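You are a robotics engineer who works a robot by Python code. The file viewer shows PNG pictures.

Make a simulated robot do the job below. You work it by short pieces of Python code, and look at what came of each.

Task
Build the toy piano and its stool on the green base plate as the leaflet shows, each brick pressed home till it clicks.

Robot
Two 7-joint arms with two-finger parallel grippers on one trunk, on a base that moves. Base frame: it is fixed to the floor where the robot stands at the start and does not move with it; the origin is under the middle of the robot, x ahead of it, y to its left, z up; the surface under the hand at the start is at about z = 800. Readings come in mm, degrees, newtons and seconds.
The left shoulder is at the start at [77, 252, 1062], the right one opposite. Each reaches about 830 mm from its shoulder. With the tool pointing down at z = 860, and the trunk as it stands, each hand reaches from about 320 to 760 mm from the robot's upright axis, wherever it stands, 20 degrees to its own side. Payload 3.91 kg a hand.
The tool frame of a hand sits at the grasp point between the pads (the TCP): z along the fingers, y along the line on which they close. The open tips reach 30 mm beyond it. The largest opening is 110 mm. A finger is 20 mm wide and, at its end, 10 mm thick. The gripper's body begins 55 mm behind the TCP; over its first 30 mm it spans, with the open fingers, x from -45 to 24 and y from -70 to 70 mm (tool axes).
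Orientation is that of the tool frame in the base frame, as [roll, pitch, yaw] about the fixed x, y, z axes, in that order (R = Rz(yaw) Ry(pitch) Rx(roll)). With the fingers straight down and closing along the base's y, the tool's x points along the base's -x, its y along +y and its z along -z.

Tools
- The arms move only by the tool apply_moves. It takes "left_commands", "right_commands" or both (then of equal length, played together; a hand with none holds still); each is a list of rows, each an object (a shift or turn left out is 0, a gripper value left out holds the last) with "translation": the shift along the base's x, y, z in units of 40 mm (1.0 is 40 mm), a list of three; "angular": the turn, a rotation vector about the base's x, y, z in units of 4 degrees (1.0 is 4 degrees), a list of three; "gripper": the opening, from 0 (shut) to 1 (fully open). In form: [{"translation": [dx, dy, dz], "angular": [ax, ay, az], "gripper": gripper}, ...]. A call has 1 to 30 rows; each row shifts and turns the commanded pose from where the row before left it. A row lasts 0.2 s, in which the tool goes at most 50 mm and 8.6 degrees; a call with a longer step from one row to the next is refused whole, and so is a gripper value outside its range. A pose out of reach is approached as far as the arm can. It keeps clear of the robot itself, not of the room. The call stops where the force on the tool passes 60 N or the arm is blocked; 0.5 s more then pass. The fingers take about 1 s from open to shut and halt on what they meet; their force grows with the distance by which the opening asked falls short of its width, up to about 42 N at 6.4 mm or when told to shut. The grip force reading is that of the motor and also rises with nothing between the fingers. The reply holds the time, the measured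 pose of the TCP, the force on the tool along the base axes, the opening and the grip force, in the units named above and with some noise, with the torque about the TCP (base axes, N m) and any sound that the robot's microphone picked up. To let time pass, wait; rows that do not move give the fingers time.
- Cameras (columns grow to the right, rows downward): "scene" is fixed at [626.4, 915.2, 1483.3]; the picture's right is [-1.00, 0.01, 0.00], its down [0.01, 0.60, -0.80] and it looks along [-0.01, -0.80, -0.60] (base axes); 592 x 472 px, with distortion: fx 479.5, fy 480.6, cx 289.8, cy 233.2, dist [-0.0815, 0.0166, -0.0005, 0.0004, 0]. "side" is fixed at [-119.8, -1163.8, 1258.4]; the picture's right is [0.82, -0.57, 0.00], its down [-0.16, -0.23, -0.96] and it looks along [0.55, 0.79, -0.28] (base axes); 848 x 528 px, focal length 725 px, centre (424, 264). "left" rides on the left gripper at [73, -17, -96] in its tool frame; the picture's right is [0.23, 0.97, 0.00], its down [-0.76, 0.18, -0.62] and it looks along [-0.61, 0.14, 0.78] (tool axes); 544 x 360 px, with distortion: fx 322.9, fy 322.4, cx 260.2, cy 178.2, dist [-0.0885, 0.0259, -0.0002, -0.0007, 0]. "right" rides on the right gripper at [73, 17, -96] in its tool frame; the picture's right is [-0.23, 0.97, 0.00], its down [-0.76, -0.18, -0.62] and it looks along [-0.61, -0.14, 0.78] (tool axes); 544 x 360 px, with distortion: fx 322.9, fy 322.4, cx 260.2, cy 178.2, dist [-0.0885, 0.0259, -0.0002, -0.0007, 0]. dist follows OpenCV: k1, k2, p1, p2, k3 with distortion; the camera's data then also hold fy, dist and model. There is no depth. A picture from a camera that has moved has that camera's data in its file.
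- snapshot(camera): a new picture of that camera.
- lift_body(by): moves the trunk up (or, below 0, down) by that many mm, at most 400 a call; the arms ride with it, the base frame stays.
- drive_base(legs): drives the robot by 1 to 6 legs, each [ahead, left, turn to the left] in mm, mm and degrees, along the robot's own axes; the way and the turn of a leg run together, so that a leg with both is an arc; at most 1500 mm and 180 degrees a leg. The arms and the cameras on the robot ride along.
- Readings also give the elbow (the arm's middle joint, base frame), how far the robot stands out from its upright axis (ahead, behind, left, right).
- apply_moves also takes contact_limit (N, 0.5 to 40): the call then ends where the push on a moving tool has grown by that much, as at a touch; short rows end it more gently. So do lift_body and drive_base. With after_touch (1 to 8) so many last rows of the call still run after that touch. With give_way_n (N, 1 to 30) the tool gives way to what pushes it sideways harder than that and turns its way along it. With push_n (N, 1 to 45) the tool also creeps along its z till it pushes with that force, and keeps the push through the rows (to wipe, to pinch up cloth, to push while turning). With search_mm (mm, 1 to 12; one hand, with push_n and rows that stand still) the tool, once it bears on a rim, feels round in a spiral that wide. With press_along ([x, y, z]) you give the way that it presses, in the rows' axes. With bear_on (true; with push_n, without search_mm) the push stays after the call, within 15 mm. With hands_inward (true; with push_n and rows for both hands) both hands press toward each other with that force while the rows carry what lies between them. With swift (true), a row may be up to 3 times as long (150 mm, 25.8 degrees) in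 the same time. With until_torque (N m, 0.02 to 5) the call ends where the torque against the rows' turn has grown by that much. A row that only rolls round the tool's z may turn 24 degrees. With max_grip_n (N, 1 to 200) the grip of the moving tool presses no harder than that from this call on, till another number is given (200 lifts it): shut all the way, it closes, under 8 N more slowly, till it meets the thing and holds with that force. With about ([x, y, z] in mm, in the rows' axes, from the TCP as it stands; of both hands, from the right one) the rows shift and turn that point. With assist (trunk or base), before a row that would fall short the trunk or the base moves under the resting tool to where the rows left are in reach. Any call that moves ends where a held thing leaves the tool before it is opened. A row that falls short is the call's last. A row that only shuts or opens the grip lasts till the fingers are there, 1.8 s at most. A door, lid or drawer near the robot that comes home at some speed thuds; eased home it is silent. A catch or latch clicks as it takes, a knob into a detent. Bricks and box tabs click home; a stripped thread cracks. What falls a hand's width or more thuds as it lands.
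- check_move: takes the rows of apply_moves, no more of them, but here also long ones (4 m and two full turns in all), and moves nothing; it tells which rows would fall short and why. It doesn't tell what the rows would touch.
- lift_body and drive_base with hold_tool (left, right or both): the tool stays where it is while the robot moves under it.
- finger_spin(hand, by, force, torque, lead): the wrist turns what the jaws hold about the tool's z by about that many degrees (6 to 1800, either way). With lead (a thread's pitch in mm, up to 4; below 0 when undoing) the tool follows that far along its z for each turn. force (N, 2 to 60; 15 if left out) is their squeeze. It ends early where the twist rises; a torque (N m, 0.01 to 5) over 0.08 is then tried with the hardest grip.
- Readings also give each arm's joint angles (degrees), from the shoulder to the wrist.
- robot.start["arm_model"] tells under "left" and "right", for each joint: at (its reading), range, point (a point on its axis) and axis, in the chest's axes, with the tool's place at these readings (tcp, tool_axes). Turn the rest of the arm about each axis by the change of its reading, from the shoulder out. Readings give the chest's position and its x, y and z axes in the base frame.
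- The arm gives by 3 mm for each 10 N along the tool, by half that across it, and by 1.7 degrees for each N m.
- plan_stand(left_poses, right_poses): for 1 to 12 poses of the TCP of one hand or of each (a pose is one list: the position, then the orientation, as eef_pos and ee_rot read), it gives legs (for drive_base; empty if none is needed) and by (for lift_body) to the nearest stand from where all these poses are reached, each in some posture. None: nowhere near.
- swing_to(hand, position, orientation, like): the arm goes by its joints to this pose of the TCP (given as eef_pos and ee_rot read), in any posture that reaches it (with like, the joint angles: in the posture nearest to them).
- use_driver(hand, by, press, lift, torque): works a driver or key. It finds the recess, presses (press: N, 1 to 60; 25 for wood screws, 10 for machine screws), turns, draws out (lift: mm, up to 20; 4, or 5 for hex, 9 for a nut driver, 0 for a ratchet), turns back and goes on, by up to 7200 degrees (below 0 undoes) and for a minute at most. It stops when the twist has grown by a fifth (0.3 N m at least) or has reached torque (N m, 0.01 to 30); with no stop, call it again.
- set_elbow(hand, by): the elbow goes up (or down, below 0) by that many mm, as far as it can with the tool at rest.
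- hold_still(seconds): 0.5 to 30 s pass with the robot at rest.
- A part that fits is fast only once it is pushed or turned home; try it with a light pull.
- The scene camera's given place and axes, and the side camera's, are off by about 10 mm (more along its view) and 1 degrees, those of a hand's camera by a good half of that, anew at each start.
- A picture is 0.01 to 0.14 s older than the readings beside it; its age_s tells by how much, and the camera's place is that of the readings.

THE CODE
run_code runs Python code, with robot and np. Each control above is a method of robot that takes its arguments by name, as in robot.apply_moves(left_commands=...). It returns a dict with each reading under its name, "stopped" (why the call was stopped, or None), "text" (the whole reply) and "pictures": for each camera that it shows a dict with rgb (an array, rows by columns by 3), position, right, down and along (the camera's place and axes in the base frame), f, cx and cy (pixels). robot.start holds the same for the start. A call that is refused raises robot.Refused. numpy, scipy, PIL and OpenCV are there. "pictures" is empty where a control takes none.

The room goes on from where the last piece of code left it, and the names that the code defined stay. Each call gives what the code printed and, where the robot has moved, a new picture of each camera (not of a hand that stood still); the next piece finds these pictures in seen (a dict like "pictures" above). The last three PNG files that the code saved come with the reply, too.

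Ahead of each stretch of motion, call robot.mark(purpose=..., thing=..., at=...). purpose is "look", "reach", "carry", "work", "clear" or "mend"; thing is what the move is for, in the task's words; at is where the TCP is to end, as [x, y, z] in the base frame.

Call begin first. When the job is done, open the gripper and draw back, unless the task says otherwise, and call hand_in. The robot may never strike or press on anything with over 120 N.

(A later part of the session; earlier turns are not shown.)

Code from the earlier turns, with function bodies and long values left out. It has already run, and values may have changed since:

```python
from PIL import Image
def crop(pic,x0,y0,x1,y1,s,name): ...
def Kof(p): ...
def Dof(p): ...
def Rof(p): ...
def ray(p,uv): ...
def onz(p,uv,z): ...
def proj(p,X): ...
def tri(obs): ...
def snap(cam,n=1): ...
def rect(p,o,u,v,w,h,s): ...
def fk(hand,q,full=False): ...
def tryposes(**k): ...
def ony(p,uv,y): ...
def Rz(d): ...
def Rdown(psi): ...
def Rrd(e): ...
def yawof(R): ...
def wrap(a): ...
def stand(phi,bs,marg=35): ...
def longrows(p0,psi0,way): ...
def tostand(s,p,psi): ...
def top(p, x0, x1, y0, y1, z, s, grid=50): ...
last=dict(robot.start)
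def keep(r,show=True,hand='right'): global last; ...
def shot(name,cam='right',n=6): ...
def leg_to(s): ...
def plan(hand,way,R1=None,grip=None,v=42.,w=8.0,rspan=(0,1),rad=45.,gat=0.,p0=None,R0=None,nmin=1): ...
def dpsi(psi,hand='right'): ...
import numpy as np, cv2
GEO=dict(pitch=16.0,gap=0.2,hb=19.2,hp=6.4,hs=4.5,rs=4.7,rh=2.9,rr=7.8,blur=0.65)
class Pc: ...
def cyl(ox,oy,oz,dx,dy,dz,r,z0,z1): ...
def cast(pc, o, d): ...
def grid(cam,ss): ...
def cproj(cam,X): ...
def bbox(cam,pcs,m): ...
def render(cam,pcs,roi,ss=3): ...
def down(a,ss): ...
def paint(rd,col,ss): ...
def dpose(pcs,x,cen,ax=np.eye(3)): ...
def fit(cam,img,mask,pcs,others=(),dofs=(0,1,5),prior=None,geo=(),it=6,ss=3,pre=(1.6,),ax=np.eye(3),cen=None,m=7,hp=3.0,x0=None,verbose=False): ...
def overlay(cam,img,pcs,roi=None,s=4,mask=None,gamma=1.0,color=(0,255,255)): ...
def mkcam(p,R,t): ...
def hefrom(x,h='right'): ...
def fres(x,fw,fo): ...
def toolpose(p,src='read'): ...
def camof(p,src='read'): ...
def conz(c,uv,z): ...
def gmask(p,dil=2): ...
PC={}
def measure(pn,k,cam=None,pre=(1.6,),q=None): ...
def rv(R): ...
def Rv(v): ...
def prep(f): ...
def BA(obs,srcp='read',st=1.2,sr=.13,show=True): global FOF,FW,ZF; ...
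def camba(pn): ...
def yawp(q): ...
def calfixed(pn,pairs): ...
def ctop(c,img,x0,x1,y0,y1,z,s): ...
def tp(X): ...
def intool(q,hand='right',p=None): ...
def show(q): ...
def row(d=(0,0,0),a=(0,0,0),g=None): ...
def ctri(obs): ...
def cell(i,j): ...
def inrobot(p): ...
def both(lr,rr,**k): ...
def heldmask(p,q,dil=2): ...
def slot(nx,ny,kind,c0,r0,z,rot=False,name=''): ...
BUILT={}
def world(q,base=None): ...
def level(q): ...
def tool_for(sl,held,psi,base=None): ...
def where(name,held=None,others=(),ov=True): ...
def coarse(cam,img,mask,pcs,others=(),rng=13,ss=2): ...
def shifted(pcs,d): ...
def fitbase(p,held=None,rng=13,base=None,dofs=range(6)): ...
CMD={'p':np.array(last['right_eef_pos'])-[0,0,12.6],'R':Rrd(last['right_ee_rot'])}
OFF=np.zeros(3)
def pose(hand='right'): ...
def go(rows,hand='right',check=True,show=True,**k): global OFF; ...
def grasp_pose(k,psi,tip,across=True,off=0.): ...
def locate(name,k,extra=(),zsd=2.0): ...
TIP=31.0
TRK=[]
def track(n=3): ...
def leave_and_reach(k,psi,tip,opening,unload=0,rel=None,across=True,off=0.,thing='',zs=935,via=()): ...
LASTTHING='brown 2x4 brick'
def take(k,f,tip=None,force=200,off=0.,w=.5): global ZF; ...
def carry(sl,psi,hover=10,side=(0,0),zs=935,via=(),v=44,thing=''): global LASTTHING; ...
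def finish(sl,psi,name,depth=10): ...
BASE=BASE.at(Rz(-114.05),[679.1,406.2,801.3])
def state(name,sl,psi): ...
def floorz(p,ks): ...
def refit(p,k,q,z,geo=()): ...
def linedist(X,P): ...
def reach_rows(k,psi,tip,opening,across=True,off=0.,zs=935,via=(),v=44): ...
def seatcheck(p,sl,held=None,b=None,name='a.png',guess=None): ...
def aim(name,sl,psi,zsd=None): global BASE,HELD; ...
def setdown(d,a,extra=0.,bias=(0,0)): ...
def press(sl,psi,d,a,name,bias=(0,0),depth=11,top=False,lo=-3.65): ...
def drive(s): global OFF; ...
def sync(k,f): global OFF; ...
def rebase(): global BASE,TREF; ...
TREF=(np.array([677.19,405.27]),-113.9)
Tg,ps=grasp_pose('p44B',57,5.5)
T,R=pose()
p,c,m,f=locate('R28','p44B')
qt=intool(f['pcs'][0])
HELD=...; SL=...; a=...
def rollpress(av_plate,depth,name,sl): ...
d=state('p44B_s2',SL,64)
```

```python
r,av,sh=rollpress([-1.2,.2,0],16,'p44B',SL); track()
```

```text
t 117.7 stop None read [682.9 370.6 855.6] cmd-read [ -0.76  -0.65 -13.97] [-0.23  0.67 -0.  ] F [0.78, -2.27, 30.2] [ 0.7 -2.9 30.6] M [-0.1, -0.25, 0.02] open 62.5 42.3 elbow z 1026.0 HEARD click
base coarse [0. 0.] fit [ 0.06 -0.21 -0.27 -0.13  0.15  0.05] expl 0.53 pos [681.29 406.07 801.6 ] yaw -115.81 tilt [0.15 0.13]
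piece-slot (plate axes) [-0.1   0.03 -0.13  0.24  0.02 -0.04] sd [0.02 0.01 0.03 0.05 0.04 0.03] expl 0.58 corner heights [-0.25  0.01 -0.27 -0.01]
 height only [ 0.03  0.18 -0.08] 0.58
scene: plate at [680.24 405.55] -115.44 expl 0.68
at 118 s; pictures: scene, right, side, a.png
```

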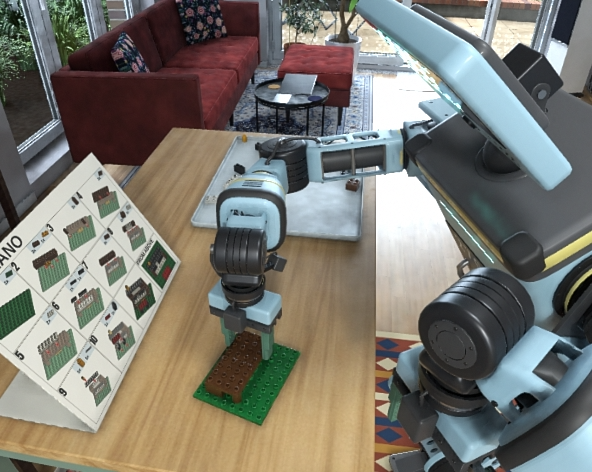

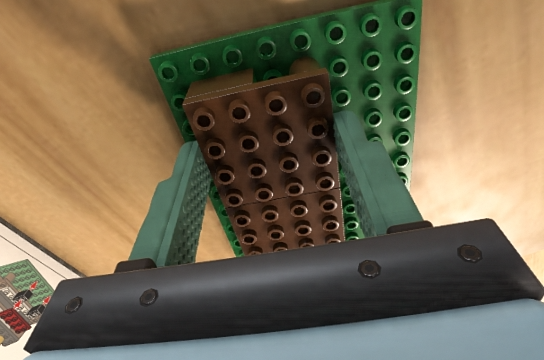

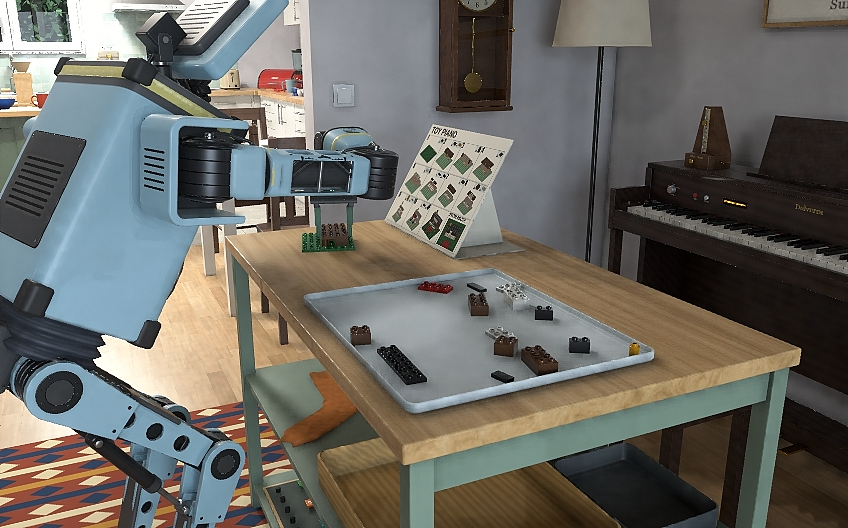

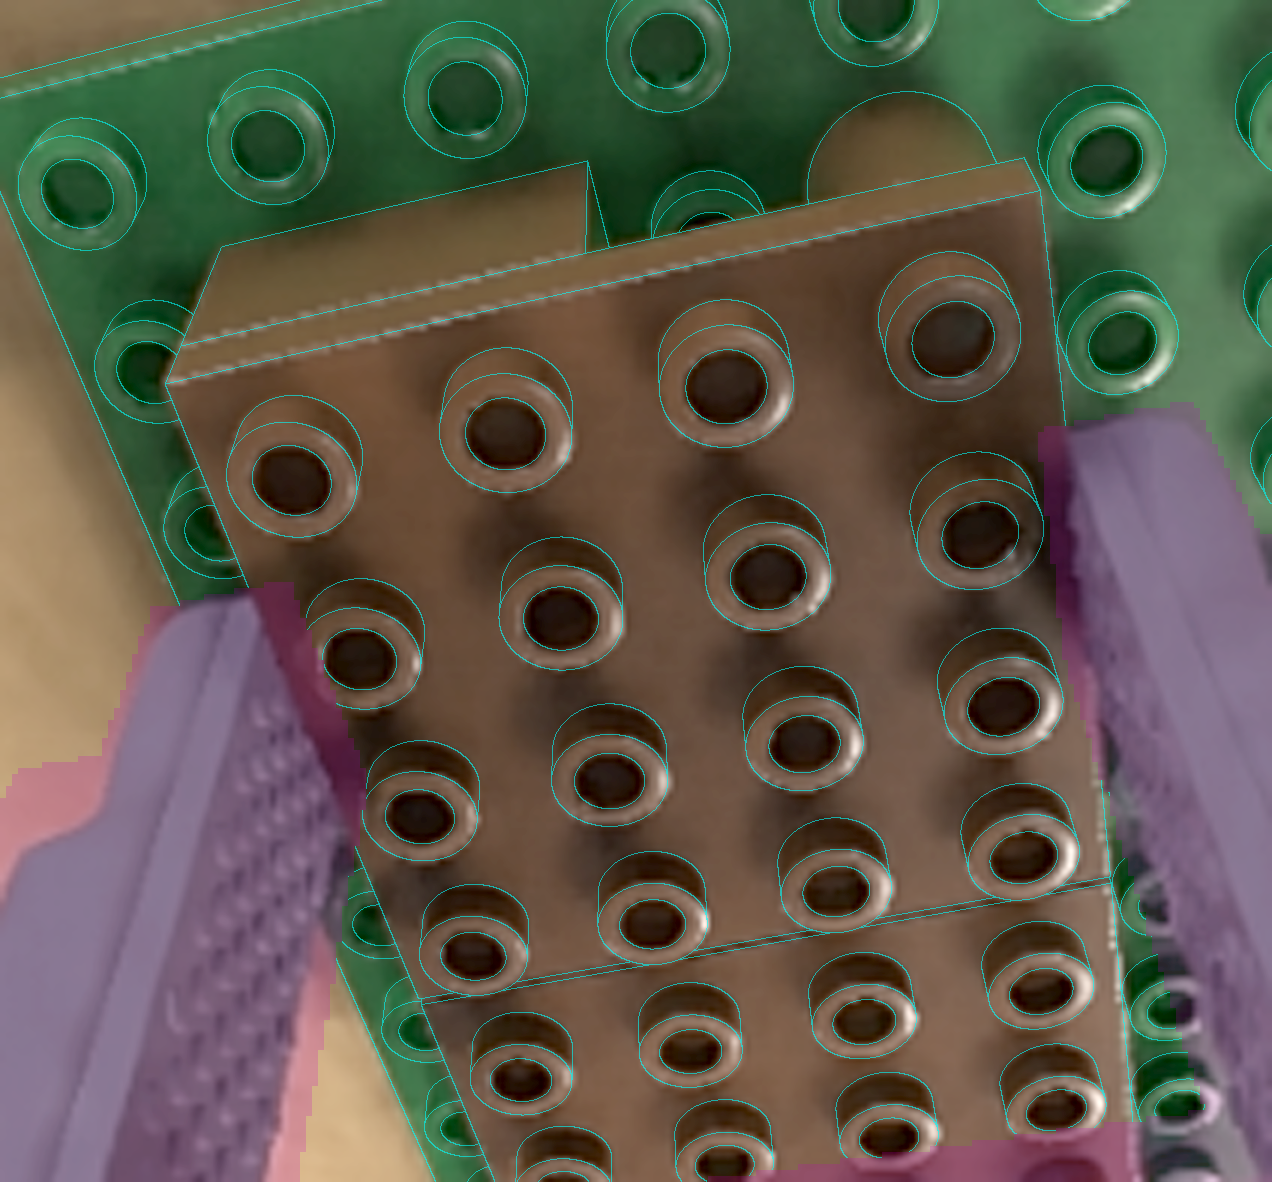

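```python
BUILT['p44B']=SL; TREF=(TRK[-1].t[:2].copy(),yawp(TRK[-1]))
robot.mark(purpose='clear',thing='brown 4x4 plate',at=[float(x) for x in CMD['p']+[0,0,16]])
go([row(-sh/2+[0,0,8],-av/2)]*2+[row(g=73)],check=False,show=False)
r=leave_and_reach('w23B',82,6,46,thing='white 2x3 plate',zs=945)
p,c,m,f=locate('R30','w23B'); track(); rebase(); rf=floorz(p,['brC','b22B'])
Image.fromarray(overlay(c,p['rgb'],f['pcs']+rf,[0,0,544,260],3,m)).save('a.png')
```

```text
t 123.2 stop None read [ 619.3 -324.5  841.2] cmd-read [-0.6  -0.21  1.11] [-0.13 -0.18 -0.02] F  [ 0.  -0.2 -0.3] M [-0.02, -0.01, 0.01] open 45.8 0.1 elbow z 1076.0  
w23B coarse [-0.19 -0.53] fit [ 0.1   0.31 -0.86  0.    0.   -0.03] [0.02 0.04 0.06 0.05] expl 0.72 | in tool pos [ 0.23  0.06 38.18] yaw -179.97 tilt [-0.  0.]
scene: plate at [680.04 405.62] -115.57 expl 0.68
BASE pos [681.06 406.38 801.86] yaw -115.99 tilt [ 0. -0.]
Traceback (most recent call last):
  File "code70", line 6, in <module>
    p,c,m,f=locate('R30','w23B'); track(); rebase(); rf=floorz(p,['brC','b22B'])
                                                        ~~~~~~^^^^^^^^^^^^^^^^^^
  File "code43", line 15, in floorz
    d=coarse(c,p['rgb'],m,[q],oth); f=fit(c,p['rgb'],m,shifted([q],d),shifted(oth,d),dofs=(0,1,2,5),prior=[5,5,3,1,1,3])
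  File "code34", line 20, in coarse
    j,i=np.unravel_index(np.argmax(E),E.shape); du=np.array([i-rng,j-rng],float)
                                      ^^^^^^^
AttributeError: 'int' object has no attribute 'shape'
at 123 s; pictures: scene, right, side
```

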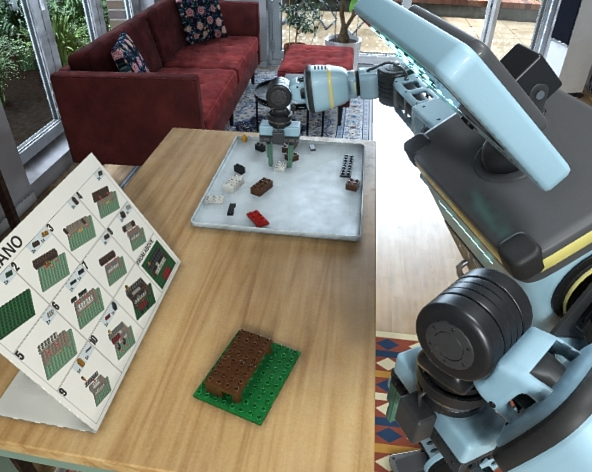

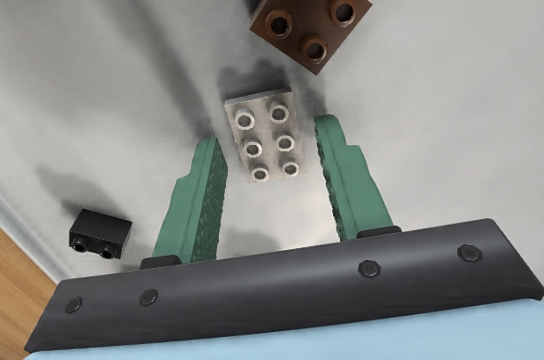

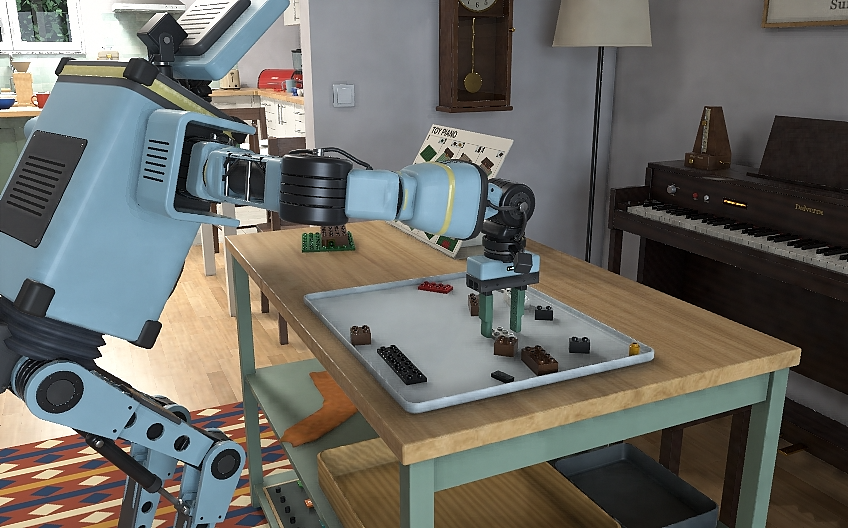

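```python
def floorz(p,ks=None,skip=None):
    c=camof(p); m=gmask(p); out={}
    for k in (ks or PC):
        if k==skip: continue
        q=PC[k]; oth=[v for kk,v in PC.items() if kk!=k]
        if ((q.t-c['t'])@c['R'])[2]<60: continue
        b=bbox(c,[q],0)
        if b[2]-b[0]<10 or b[3]-b[1]<10: continue
        I=render(c,[q]+oth,b,1)[1]
        if ((I==0)&m[b[1]:b[3],b[0]:b[2]]).sum()<600: continue
        d=coarse(c,p['rgb'],m,[q],oth); f=fit(c,p['rgb'],m,shifted([q],d),shifted(oth,d),dofs=(0,1,2,5) if q.kind!='r' else (0,1,2),prior=[5,5,3,1,1,3])
        print(' ref',k,f['pcs'][0].t-q.t,'sd z',f['sd'][2].round(2),'expl',round(f['expl'],2),'n',f['n']); out[k]=f['pcs'][0]
    return out
rf=floorz(p,skip='w23B')
HELD=take('w23B',f,tip=2.3,force=25)
SL=slot(3,2,'p',2,3,25.6,name='w23B')
r=carry(SL,64,hover=9,thing='white 2x3 plate',zs=945)
d,a=aim('R31',SL,64)
```

```text
ref k12A [ 0.12 -0.15 -0.57] sd z 0.06 expl 0.79 n 2343
 ref b22B [-0.13 -0.32 -0.71] sd z 0.04 expl 0.69 n 5656
t 124.2 stop None read [ 619.7 -324.7  836.4] cmd-read [-1.1  -0.23  1.03] [-0.03 -0.2  -0.05] F  [-0.1  0.1 -0.2] M [0.0, -0.02, 0.03] open 31.3 24.2 elbow z 1075.5  
held pos [-0.46  0.07 33.3 ] yaw -179.86 tilt [-0.  0.] 0.68 z free [ 0.16  0.04 -0.26] 0.07
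t 129.0 stop None read [693.1 429.5 875.3] cmd-read [-1.66 -1.99  0.86] [ 0.18 -0.31 -0.35] F  [0.5 0.1 0.8] M [0.05, 0.02, 0.05] open 30.7 23.7 elbow z 1039.5  
base coarse [-0.69 -0.84] fit [ 0.69  0.72 -2.21 -0.18 -0.09 -0.07] expl 0.6 pos [681.08 406.23 799.65] yaw -116.06 tilt [-0.09  0.18]
held now [ 0.28  0.05 -0.58  0.    0.   -0.12] [0.03 0.02 0.06 0.05] 0.72
to seat [  0.08   0.23 -11.76] plate axes [ -0.27  -0.06 -11.76] [-0.18 -0.09 -0.18]
at 129 s; pictures: scene, right, side, a.png
```

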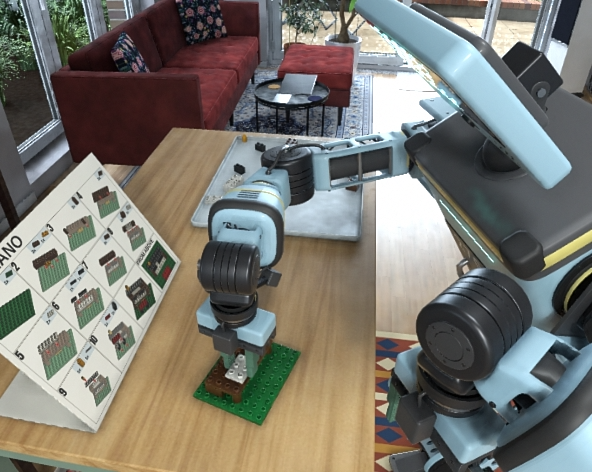

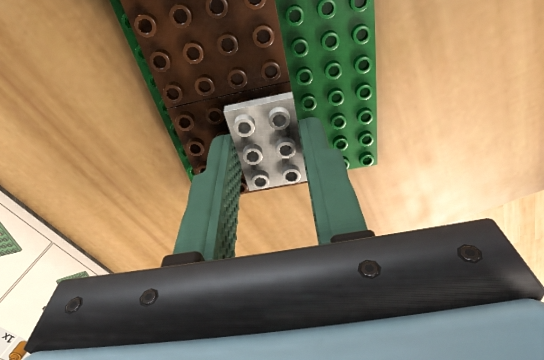

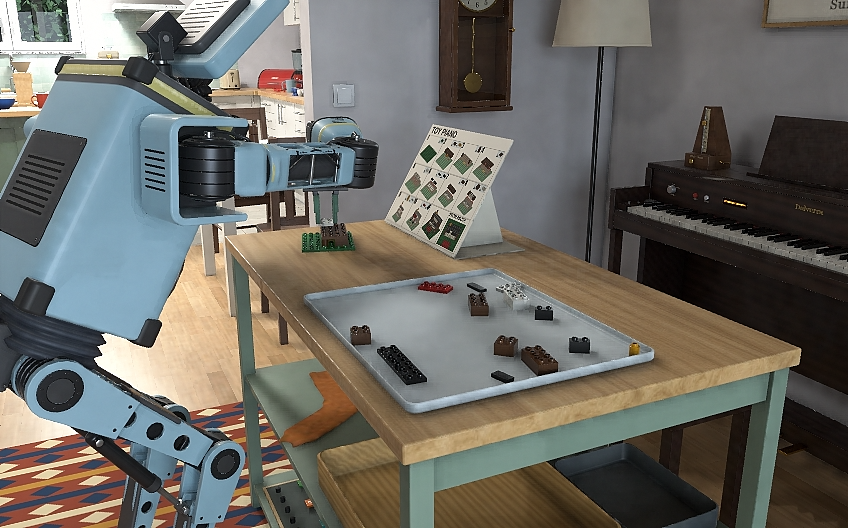

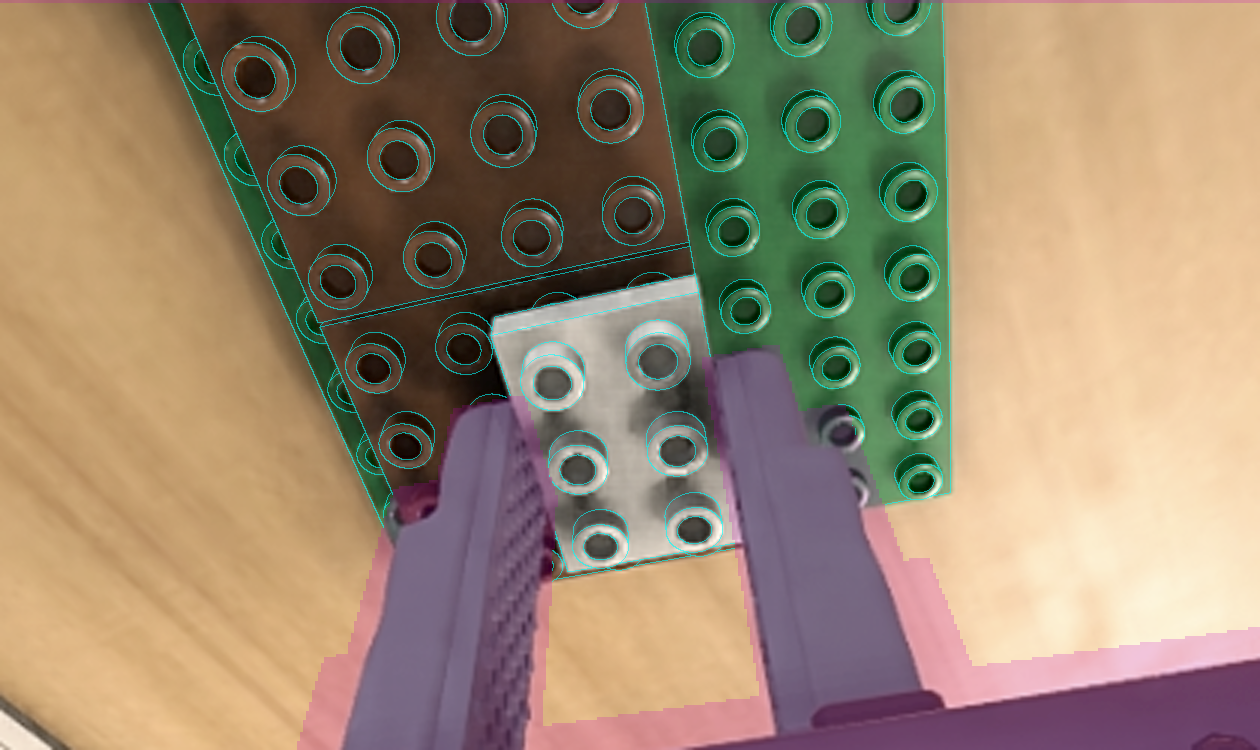

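```python
def seat(sl,psi,d,a,name,bias=(0,0),extra=2.5):
    robot.mark(purpose='work',thing=LASTTHING,at=[float(x) for x in CMD['p']+d])
    r=go(setdown(d,a,bias=bias,extra=extra),check=False); d=state(name+'_s',sl,psi); return r,d
r,d=seat(SL,64,d,a,'w23B',bias=(.1,0),extra=3)
```

```text
t 130.7 stop None read [691.2 428.5 868.4] cmd-read [ 0.22 -0.96 -5.79] [ 0.09  0.18 -0.42] F  [-1.5 -1.4 12.3] M [-0.02, -0.12, -0.01] open 30.7 23.9 elbow z 1035.3  
base coarse [1.09 0.5 ] fit [-0.26 -0.41  0.47 -0.14  0.17 -0.1 ] expl 0.61 pos [681.86 406.32 800.12] yaw -116.17 tilt [0.18 0.14]
to seat [ 1.21  0.23 -4.42] plate axes [-0.76  1.   -4.42] [-0.14  0.17 -0.1 ] | slip [ 0.01 -0.04 -0.06  0.78 -0.04  0.18] 0.74
at 131 s; pictures: scene, right, side
```

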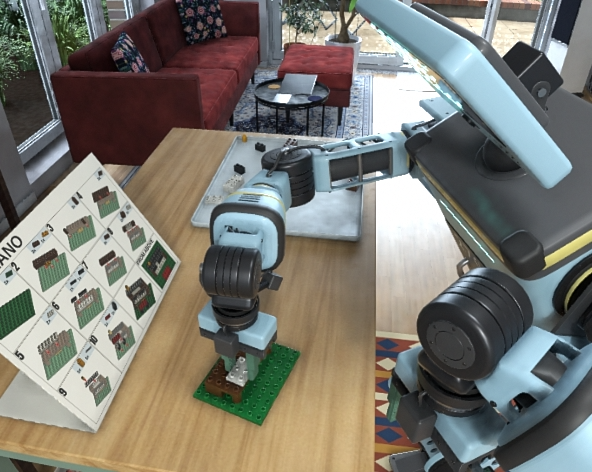

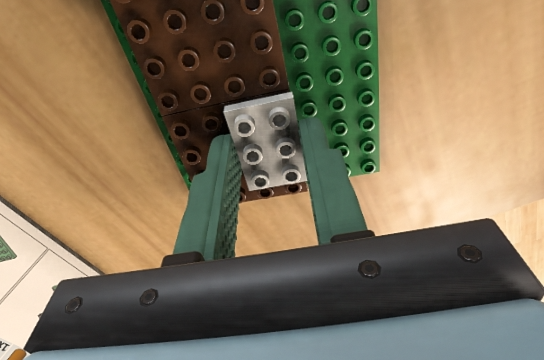

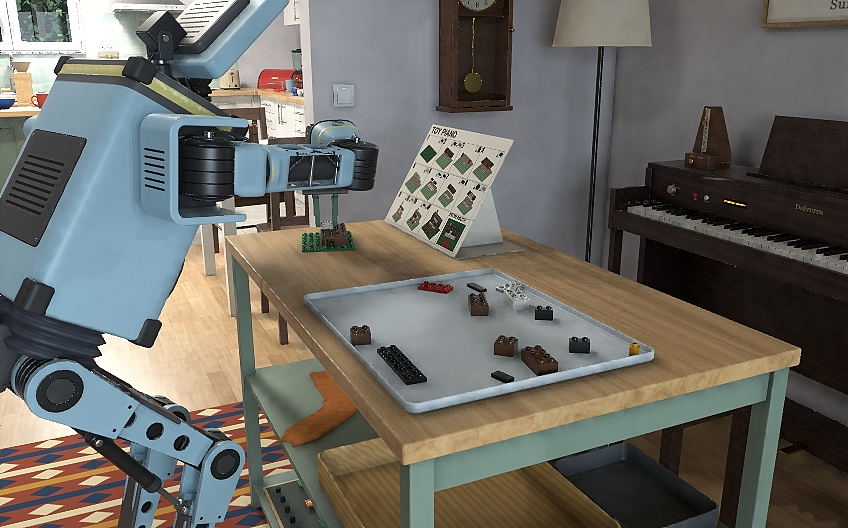

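```python
HELD=HELD.at(HELD.R,HELD.t+[-.12,0,.25])
robot.mark(purpose='mend',thing='white 2x3 plate',at=[float(x) for x in CMD['p']+[0,0,7]])
r=go([row([0,0,4.5]),row([0,0,3.2])],check=False)
d,a=aim('R32',SL,64,zsd=.05); track()
```

```text
t 131.4 stop None read [692.3 428.8 871.3] cmd-read [-0.88 -1.26 -0.99] [ 0.18 -0.31 -0.42] F  [0.4 0.1 0.4] M [-0.02, -0.02, 0.02] open 30.7 23.7 elbow z 1037.8  
base coarse [0.75 0.08] fit [ 0.14  0.15 -0.31 -0.07 -0.15 -0.15] expl 0.61 pos [681.97 406.48 799.34] yaw -116.21 tilt [-0.15  0.07]
held now [ 0.03 -0.03 -0.11  0.    0.   -0.  ] [0.02 0.02 0.04 0.04] 0.74
to seat [ 0.92  0.22 -6.  ] plate axes [-0.6   0.71 -6.  ] [-0.07 -0.15 -0.15]
scene: plate at [680.31 405.56] -115.53 expl 0.5
at 131 s; pictures: scene, side, a.png
```

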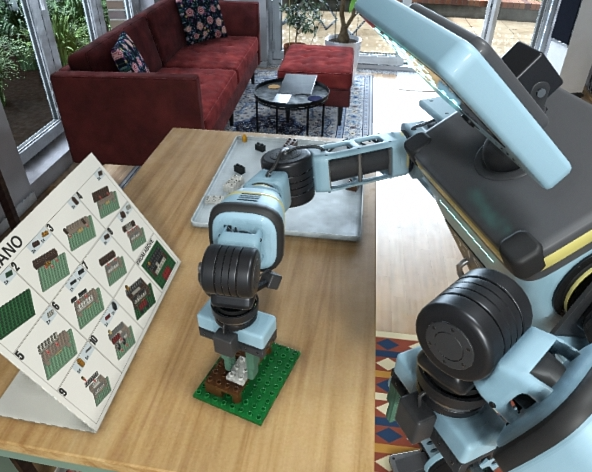

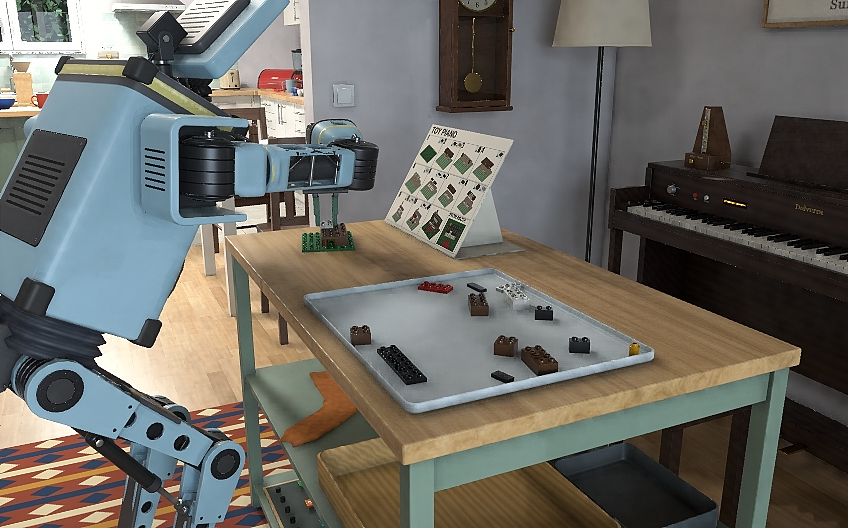

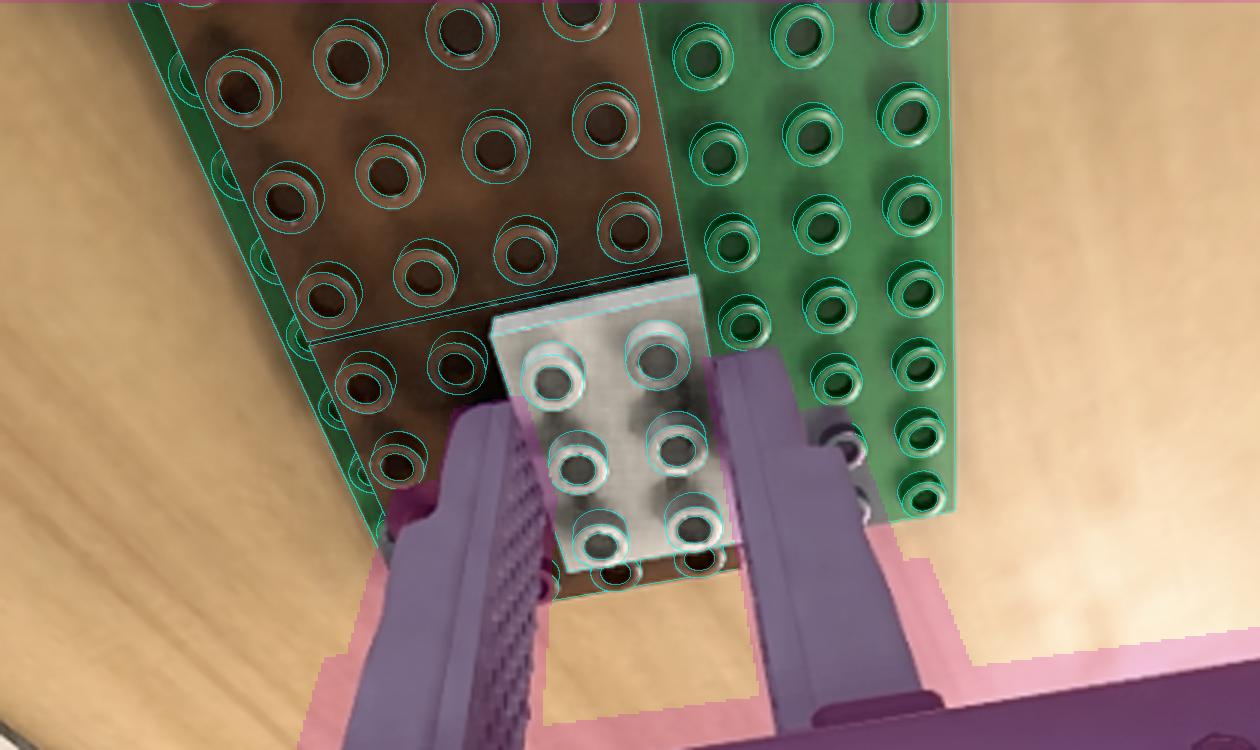

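```python
def fine(sl,psi,d,a,name,bias=(0,0),gap=5.4,zsd=None,tol=.38):
    """come to just over the studs and measure once more; returns the offset left"""
    for i in range(3):
        e=np.array(d,float); e[:2]+=(BASE.R@np.r_[bias,0])[:2]; lat=np.linalg.norm(e[:2]); dz=min(e[2]+gap,0)
        if i>0 and lat<tol+.25 and abs(a[2])<.5: break
        rows=[row([e[0],e[1],dz*.4],[0,0,a[2]]),row([0,0,dz*.6])] if lat<2.5 else [row([e[0]*.6,e[1]*.6,dz*.15],[0,0,a[2]]),row([e[0]*.4,e[1]*.4,dz*.3]),row([0,0,dz*.55])]
        go(rows,check=False); d,a=aim(name+'_f%d'%i,sl,psi,zsd=zsd)
    return d,a
def seat(sl,psi,d,a,name,bias=(0,0),extra=2.5):
    e=np.array(d,float); e[:2]+=(BASE.R@np.r_[bias,0])[:2]; rest=-e[2]-1.2+extra-.3
    rows=[row([e[0],e[1],-.3],[0,0,a[2]])]; first=min(rest,3.); rows+=[row([0,0,-first/3])]*3
    if rest>first: k=int(np.ceil((rest-first)/2.2)); rows+=[row([0,0,-(rest-first)/k])]*k
    r=go(rows,check=False); d=state(name+'_s',sl,psi); return r,d
robot.mark(purpose='work',thing='white 2x3 plate',at=[float(x) for x in CMD['p']+d])
d,a=fine(SL,64,d,a,'w23B',zsd=.05)
r,d=seat(SL,64,d,a,'w23B',extra=3)
```

```text
t 132.1 stop None read [694.5 428.9 868.8] cmd-read [-2.16 -1.13  0.91] [ 0.18 -0.31  0.03] F  [-0.6  0.8 -0.6] M [-0.04, 0.04, 0.02] open 30.7 24.4 elbow z 1036.5  
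base coarse [-0.41  0.33] fit [-0.15 -0.08  0.2  -0.05 -0.2   0.38] expl 0.59 pos [681.42 406.74 799.55] yaw -115.83 tilt [-0.2   0.04]
held now [ 0.03  0.01 -0.07  0.    0.    0.02] [0.03 0.02 0.04 0.05] 0.73
to seat [-0.74  0.32 -5.24] plate axes [ 0.04 -0.82 -5.24] [-0.05 -0.2   0.4 ]
t 132.7 stop None read [693.  429.1 869.4] cmd-read [-1.4  -1.02  0.31] [ 0.18 -0.31 -0.17] F  [-0.5  0.4 -0.2] M [-0.04, -0.02, -0.02] open 30.7 23.9 elbow z 1036.5  
base coarse [ 1.16 -0.24] fit [-0.37 -0.16 -0.01 -0.01 -0.16 -0.11] expl 0.6 pos [682.2  406.34 799.54] yaw -115.94 tilt [-0.16  0.01]
held now [ 0.04  0.   -0.06  0.    0.   -0.  ] [0.02 0.01 0.04 0.04] 0.75
to seat [ 0.88 -0.43 -5.29] plate axes [ 0.    0.97 -5.29] [-0.01 -0.16 -0.12]
t 133.2 stop None read [694.4 428.7 868.5] cmd-read [-1.91 -1.04  1.21] [ 0.18 -0.31 -0.19] F  [0.2 0.3 0. ] M [-0.03, 0.02, -0.02] open 30.7 23.5 elbow z 1036.5  
base coarse [0. 0.] fit [-0.19 -0.11  0.08  0.01 -0.24 -0.05] expl 0.6 pos [682.02 406.24 799.62] yaw -115.99 tilt [-0.24 -0.01]
held now [ 0.03  0.   -0.06  0.    0.    0.02] [0.02 0.01 0.04 0.04] 0.74
to seat [-0.24 -0.11 -5.24] plate axes [ 0.21 -0.18 -5.24] [ 0.01 -0.24 -0.03]
t 134.6 stop None read [693.8 429.  866.4] cmd-read [-1.55 -1.46 -3.73] [ 0.18 -0.09 -0.32] F  [-0.6  0.3  9.5] M [0.02, 0.0, -0.03] open 30.7 23.7 elbow z 1037.1  
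base coarse [0. 0.] fit [-0.13  0.09 -0.17 -0.24 -0.02 -0.13] expl 0.6 pos [681.85 406.28 799.45] yaw -116.12 tilt [-0.02  0.24]
to seat [ 0.12  0.31 -3.44] plate axes [-0.34 -0.03 -3.44] [-0.24 -0.02 -0.13] | slip [-0.01 -0.04  0.    0.76 -0.1   0.14] 0.72
at 135 s; pictures: scene, side, a.png
```

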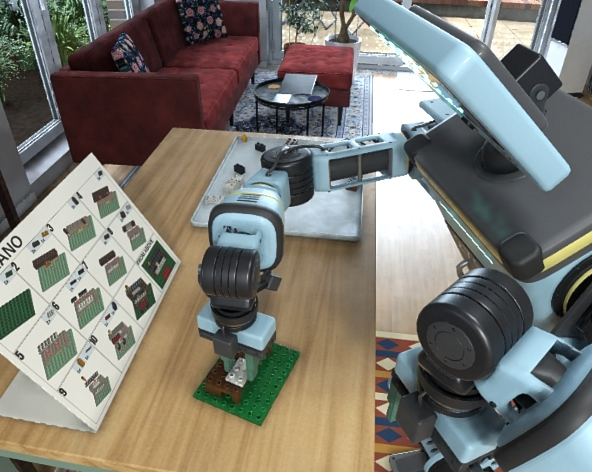

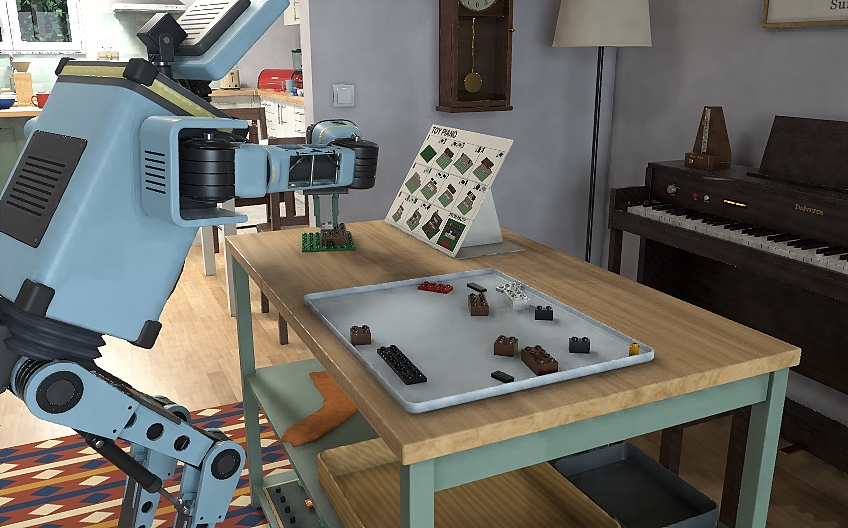

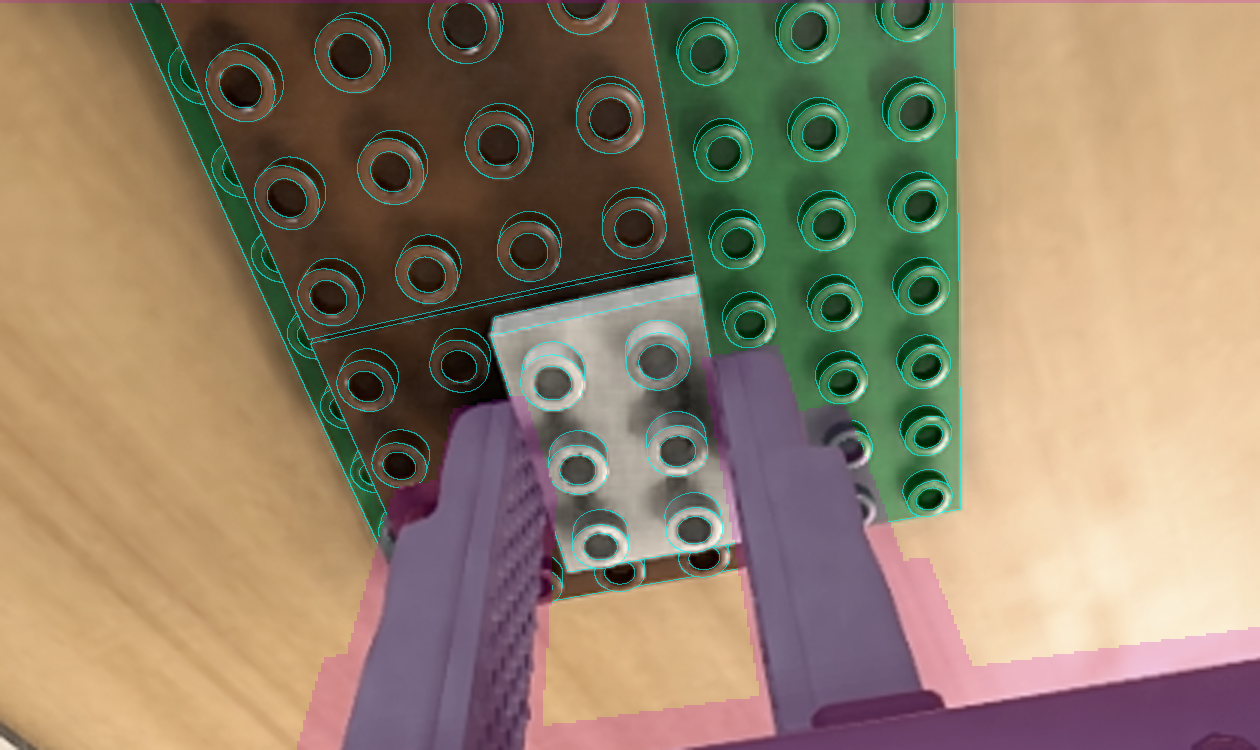

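```python
def toppress(sl,d,name,cmd_below,depth=13,rel=38,narrow=9,shift=(0,0),check=True):
    """d: offset left to the seat (z<0); cmd_below: how far the command lies under the seat pose"""
    h=-d[2]; top=HELD.h+(0 if HELD.kind=='t' else GEO['hs']); rise=TIP-(HELD.t[2]-top)   # tips level with the top when the piece is where it is
    un=cmd_below+h-.5; up=rise+3.+.5; lat=BASE.R@np.r_[shift,0]
    rows=[row([0,0,un]),row(g=rel),row([0,0,up*.6]),row([0,0,up*.4]),row(lat),row(g=narrow)]
    dn=3.+h+depth; n=int(np.ceil(dn/4.2)); rows+=[row([0,0,-dn/n])]*n+[row()]*2
    r=go(rows,check=False); track()
    p=shot(name+'_p'); p['T']=CMD['p']*[1,1,0]+[0,0,last['right_eef_pos'][2]+OFF[2]]; p['R']=Rrd(last['right_ee_rot'])
    b,f,_,_=fitbase(p,intool(world(sl),p=p)); print('tips above the seated top',(p['T'][2]-TIP)-(world(sl,b).t[2]+top))
    return r,p,b
r,p,b=toppress(SL,d,'w23B',1.8,depth=13)
g=seatcheck(p,SL,b=b)
```

```text
t 138.4 stop None read [692.8 429.2 872.7] cmd-read [ -0.55  -1.66 -12.43] [-0.09  0.27 -0.32] F [-0.79, -3.27, 24.96] [-1.5 -3.8 25.4] M [-0.12, -0.05, 0.01] open 8.9 3.0 elbow z 1040.2 HEARD click
scene: plate at [680.32 405.96] -115.48 expl 0.62
base coarse [0.7  0.88] fit [-0.31 -0.66  1.02 -0.35 -0.01  0.24] expl 0.62 pos [682.37 406.39 800.65] yaw -115.75 tilt [-0.01  0.35]
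tips above the seated top -0.20747695718137038
piece-slot (plate axes) [ 0.9  -0.03  1.34  1.02  0.17 -0.41] sd [0.06 0.04 0.1  0.31 0.16 0.13] expl 0.61 corner heights [1.14 1.69 0.99 1.55]
 height only [-0.19 -0.48  0.97] 0.54
at 138 s; pictures: scene, right, side, a.png
```

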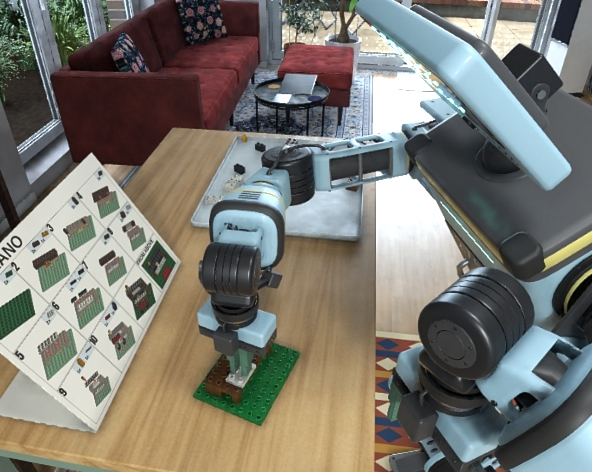

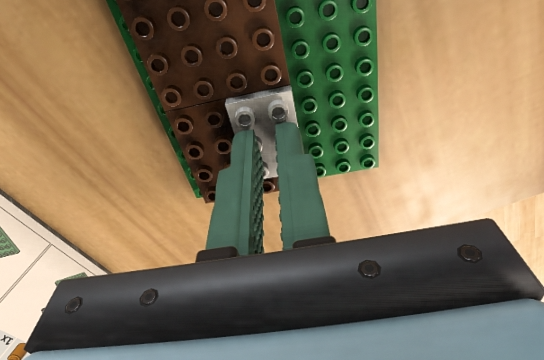

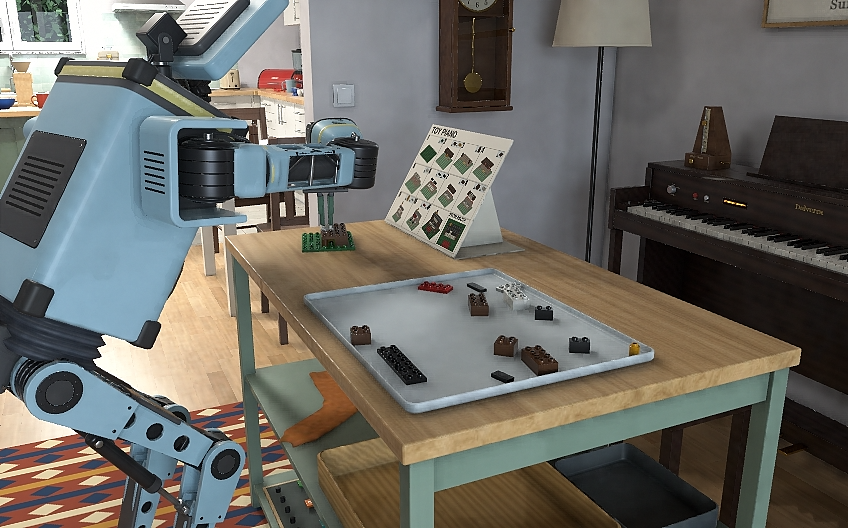

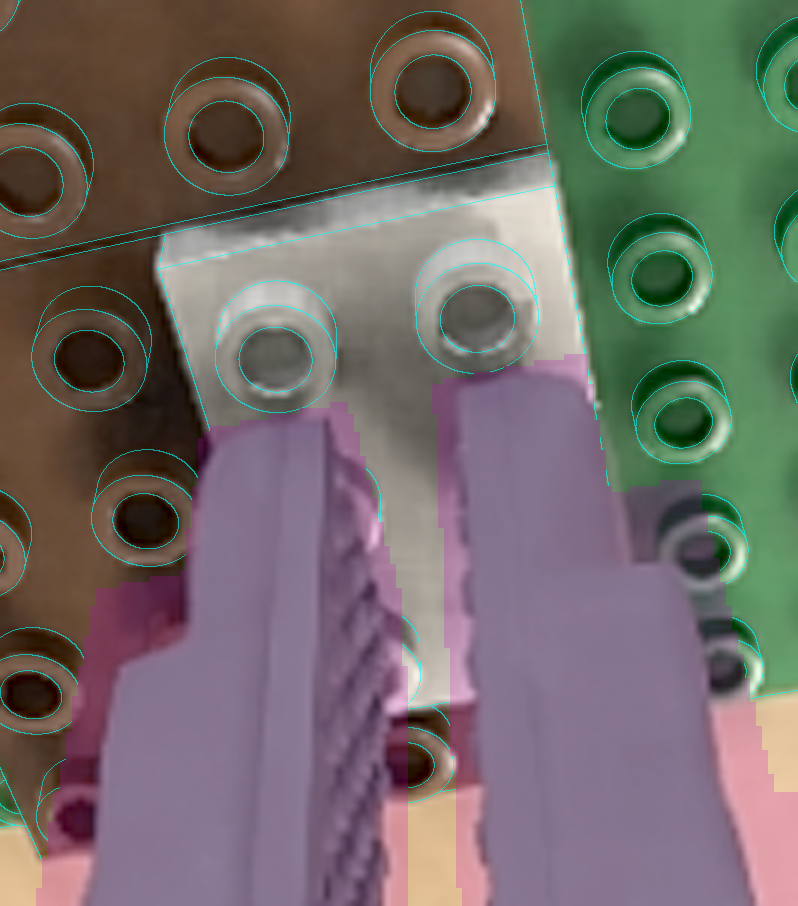

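```python
BUILT['w23B']=SL; TREF=(TRK[-1].t[:2].copy(),yawp(TRK[-1]))
r=leave_and_reach('w23A',1,6,46,thing='white 2x3 plate',zs=945)
p,c,m,f=locate('R33','w23A'); track(); rebase(); rf=floorz(p,skip='w23A')
Image.fromarray(overlay(c,p['rgb'],f['pcs']+list(rf.values()),[0,0,544,260],3,m)).save('a.png')
```

```text
t 142.7 stop None read [ 794.7 -145.5  841.5] cmd-read [-0.1  -1.57  0.37] [-0.09 -0.4  -0.44] F  [0.  0.3 0.2] M [-0.01, 0.01, -0.01] open 46.1 0.0 elbow z 1035.4  
w23A coarse [2.42 0.52] fit [ 0.15 -0.32 -0.91  0.    0.   -0.41] [0.03 0.01 0.05 0.04] expl 0.76 | in tool pos [-2.57  0.15 38.23] yaw -179.59 tilt [0. 0.]
scene: plate at [680.17 406.13] -115.58 expl 0.78
BASE pos [681.82 406.41 799.62] yaw -116.09 tilt [ 0. -0.]
 ref t3 [2.53 0.26 0.05] sd z 0.02 expl 0.75 n 5093
 ref w24 [ 2.12  0.21 -1.59] sd z 0.03 expl 0.7 n 13704
at 143 s; pictures: scene, right, side, a.png
```

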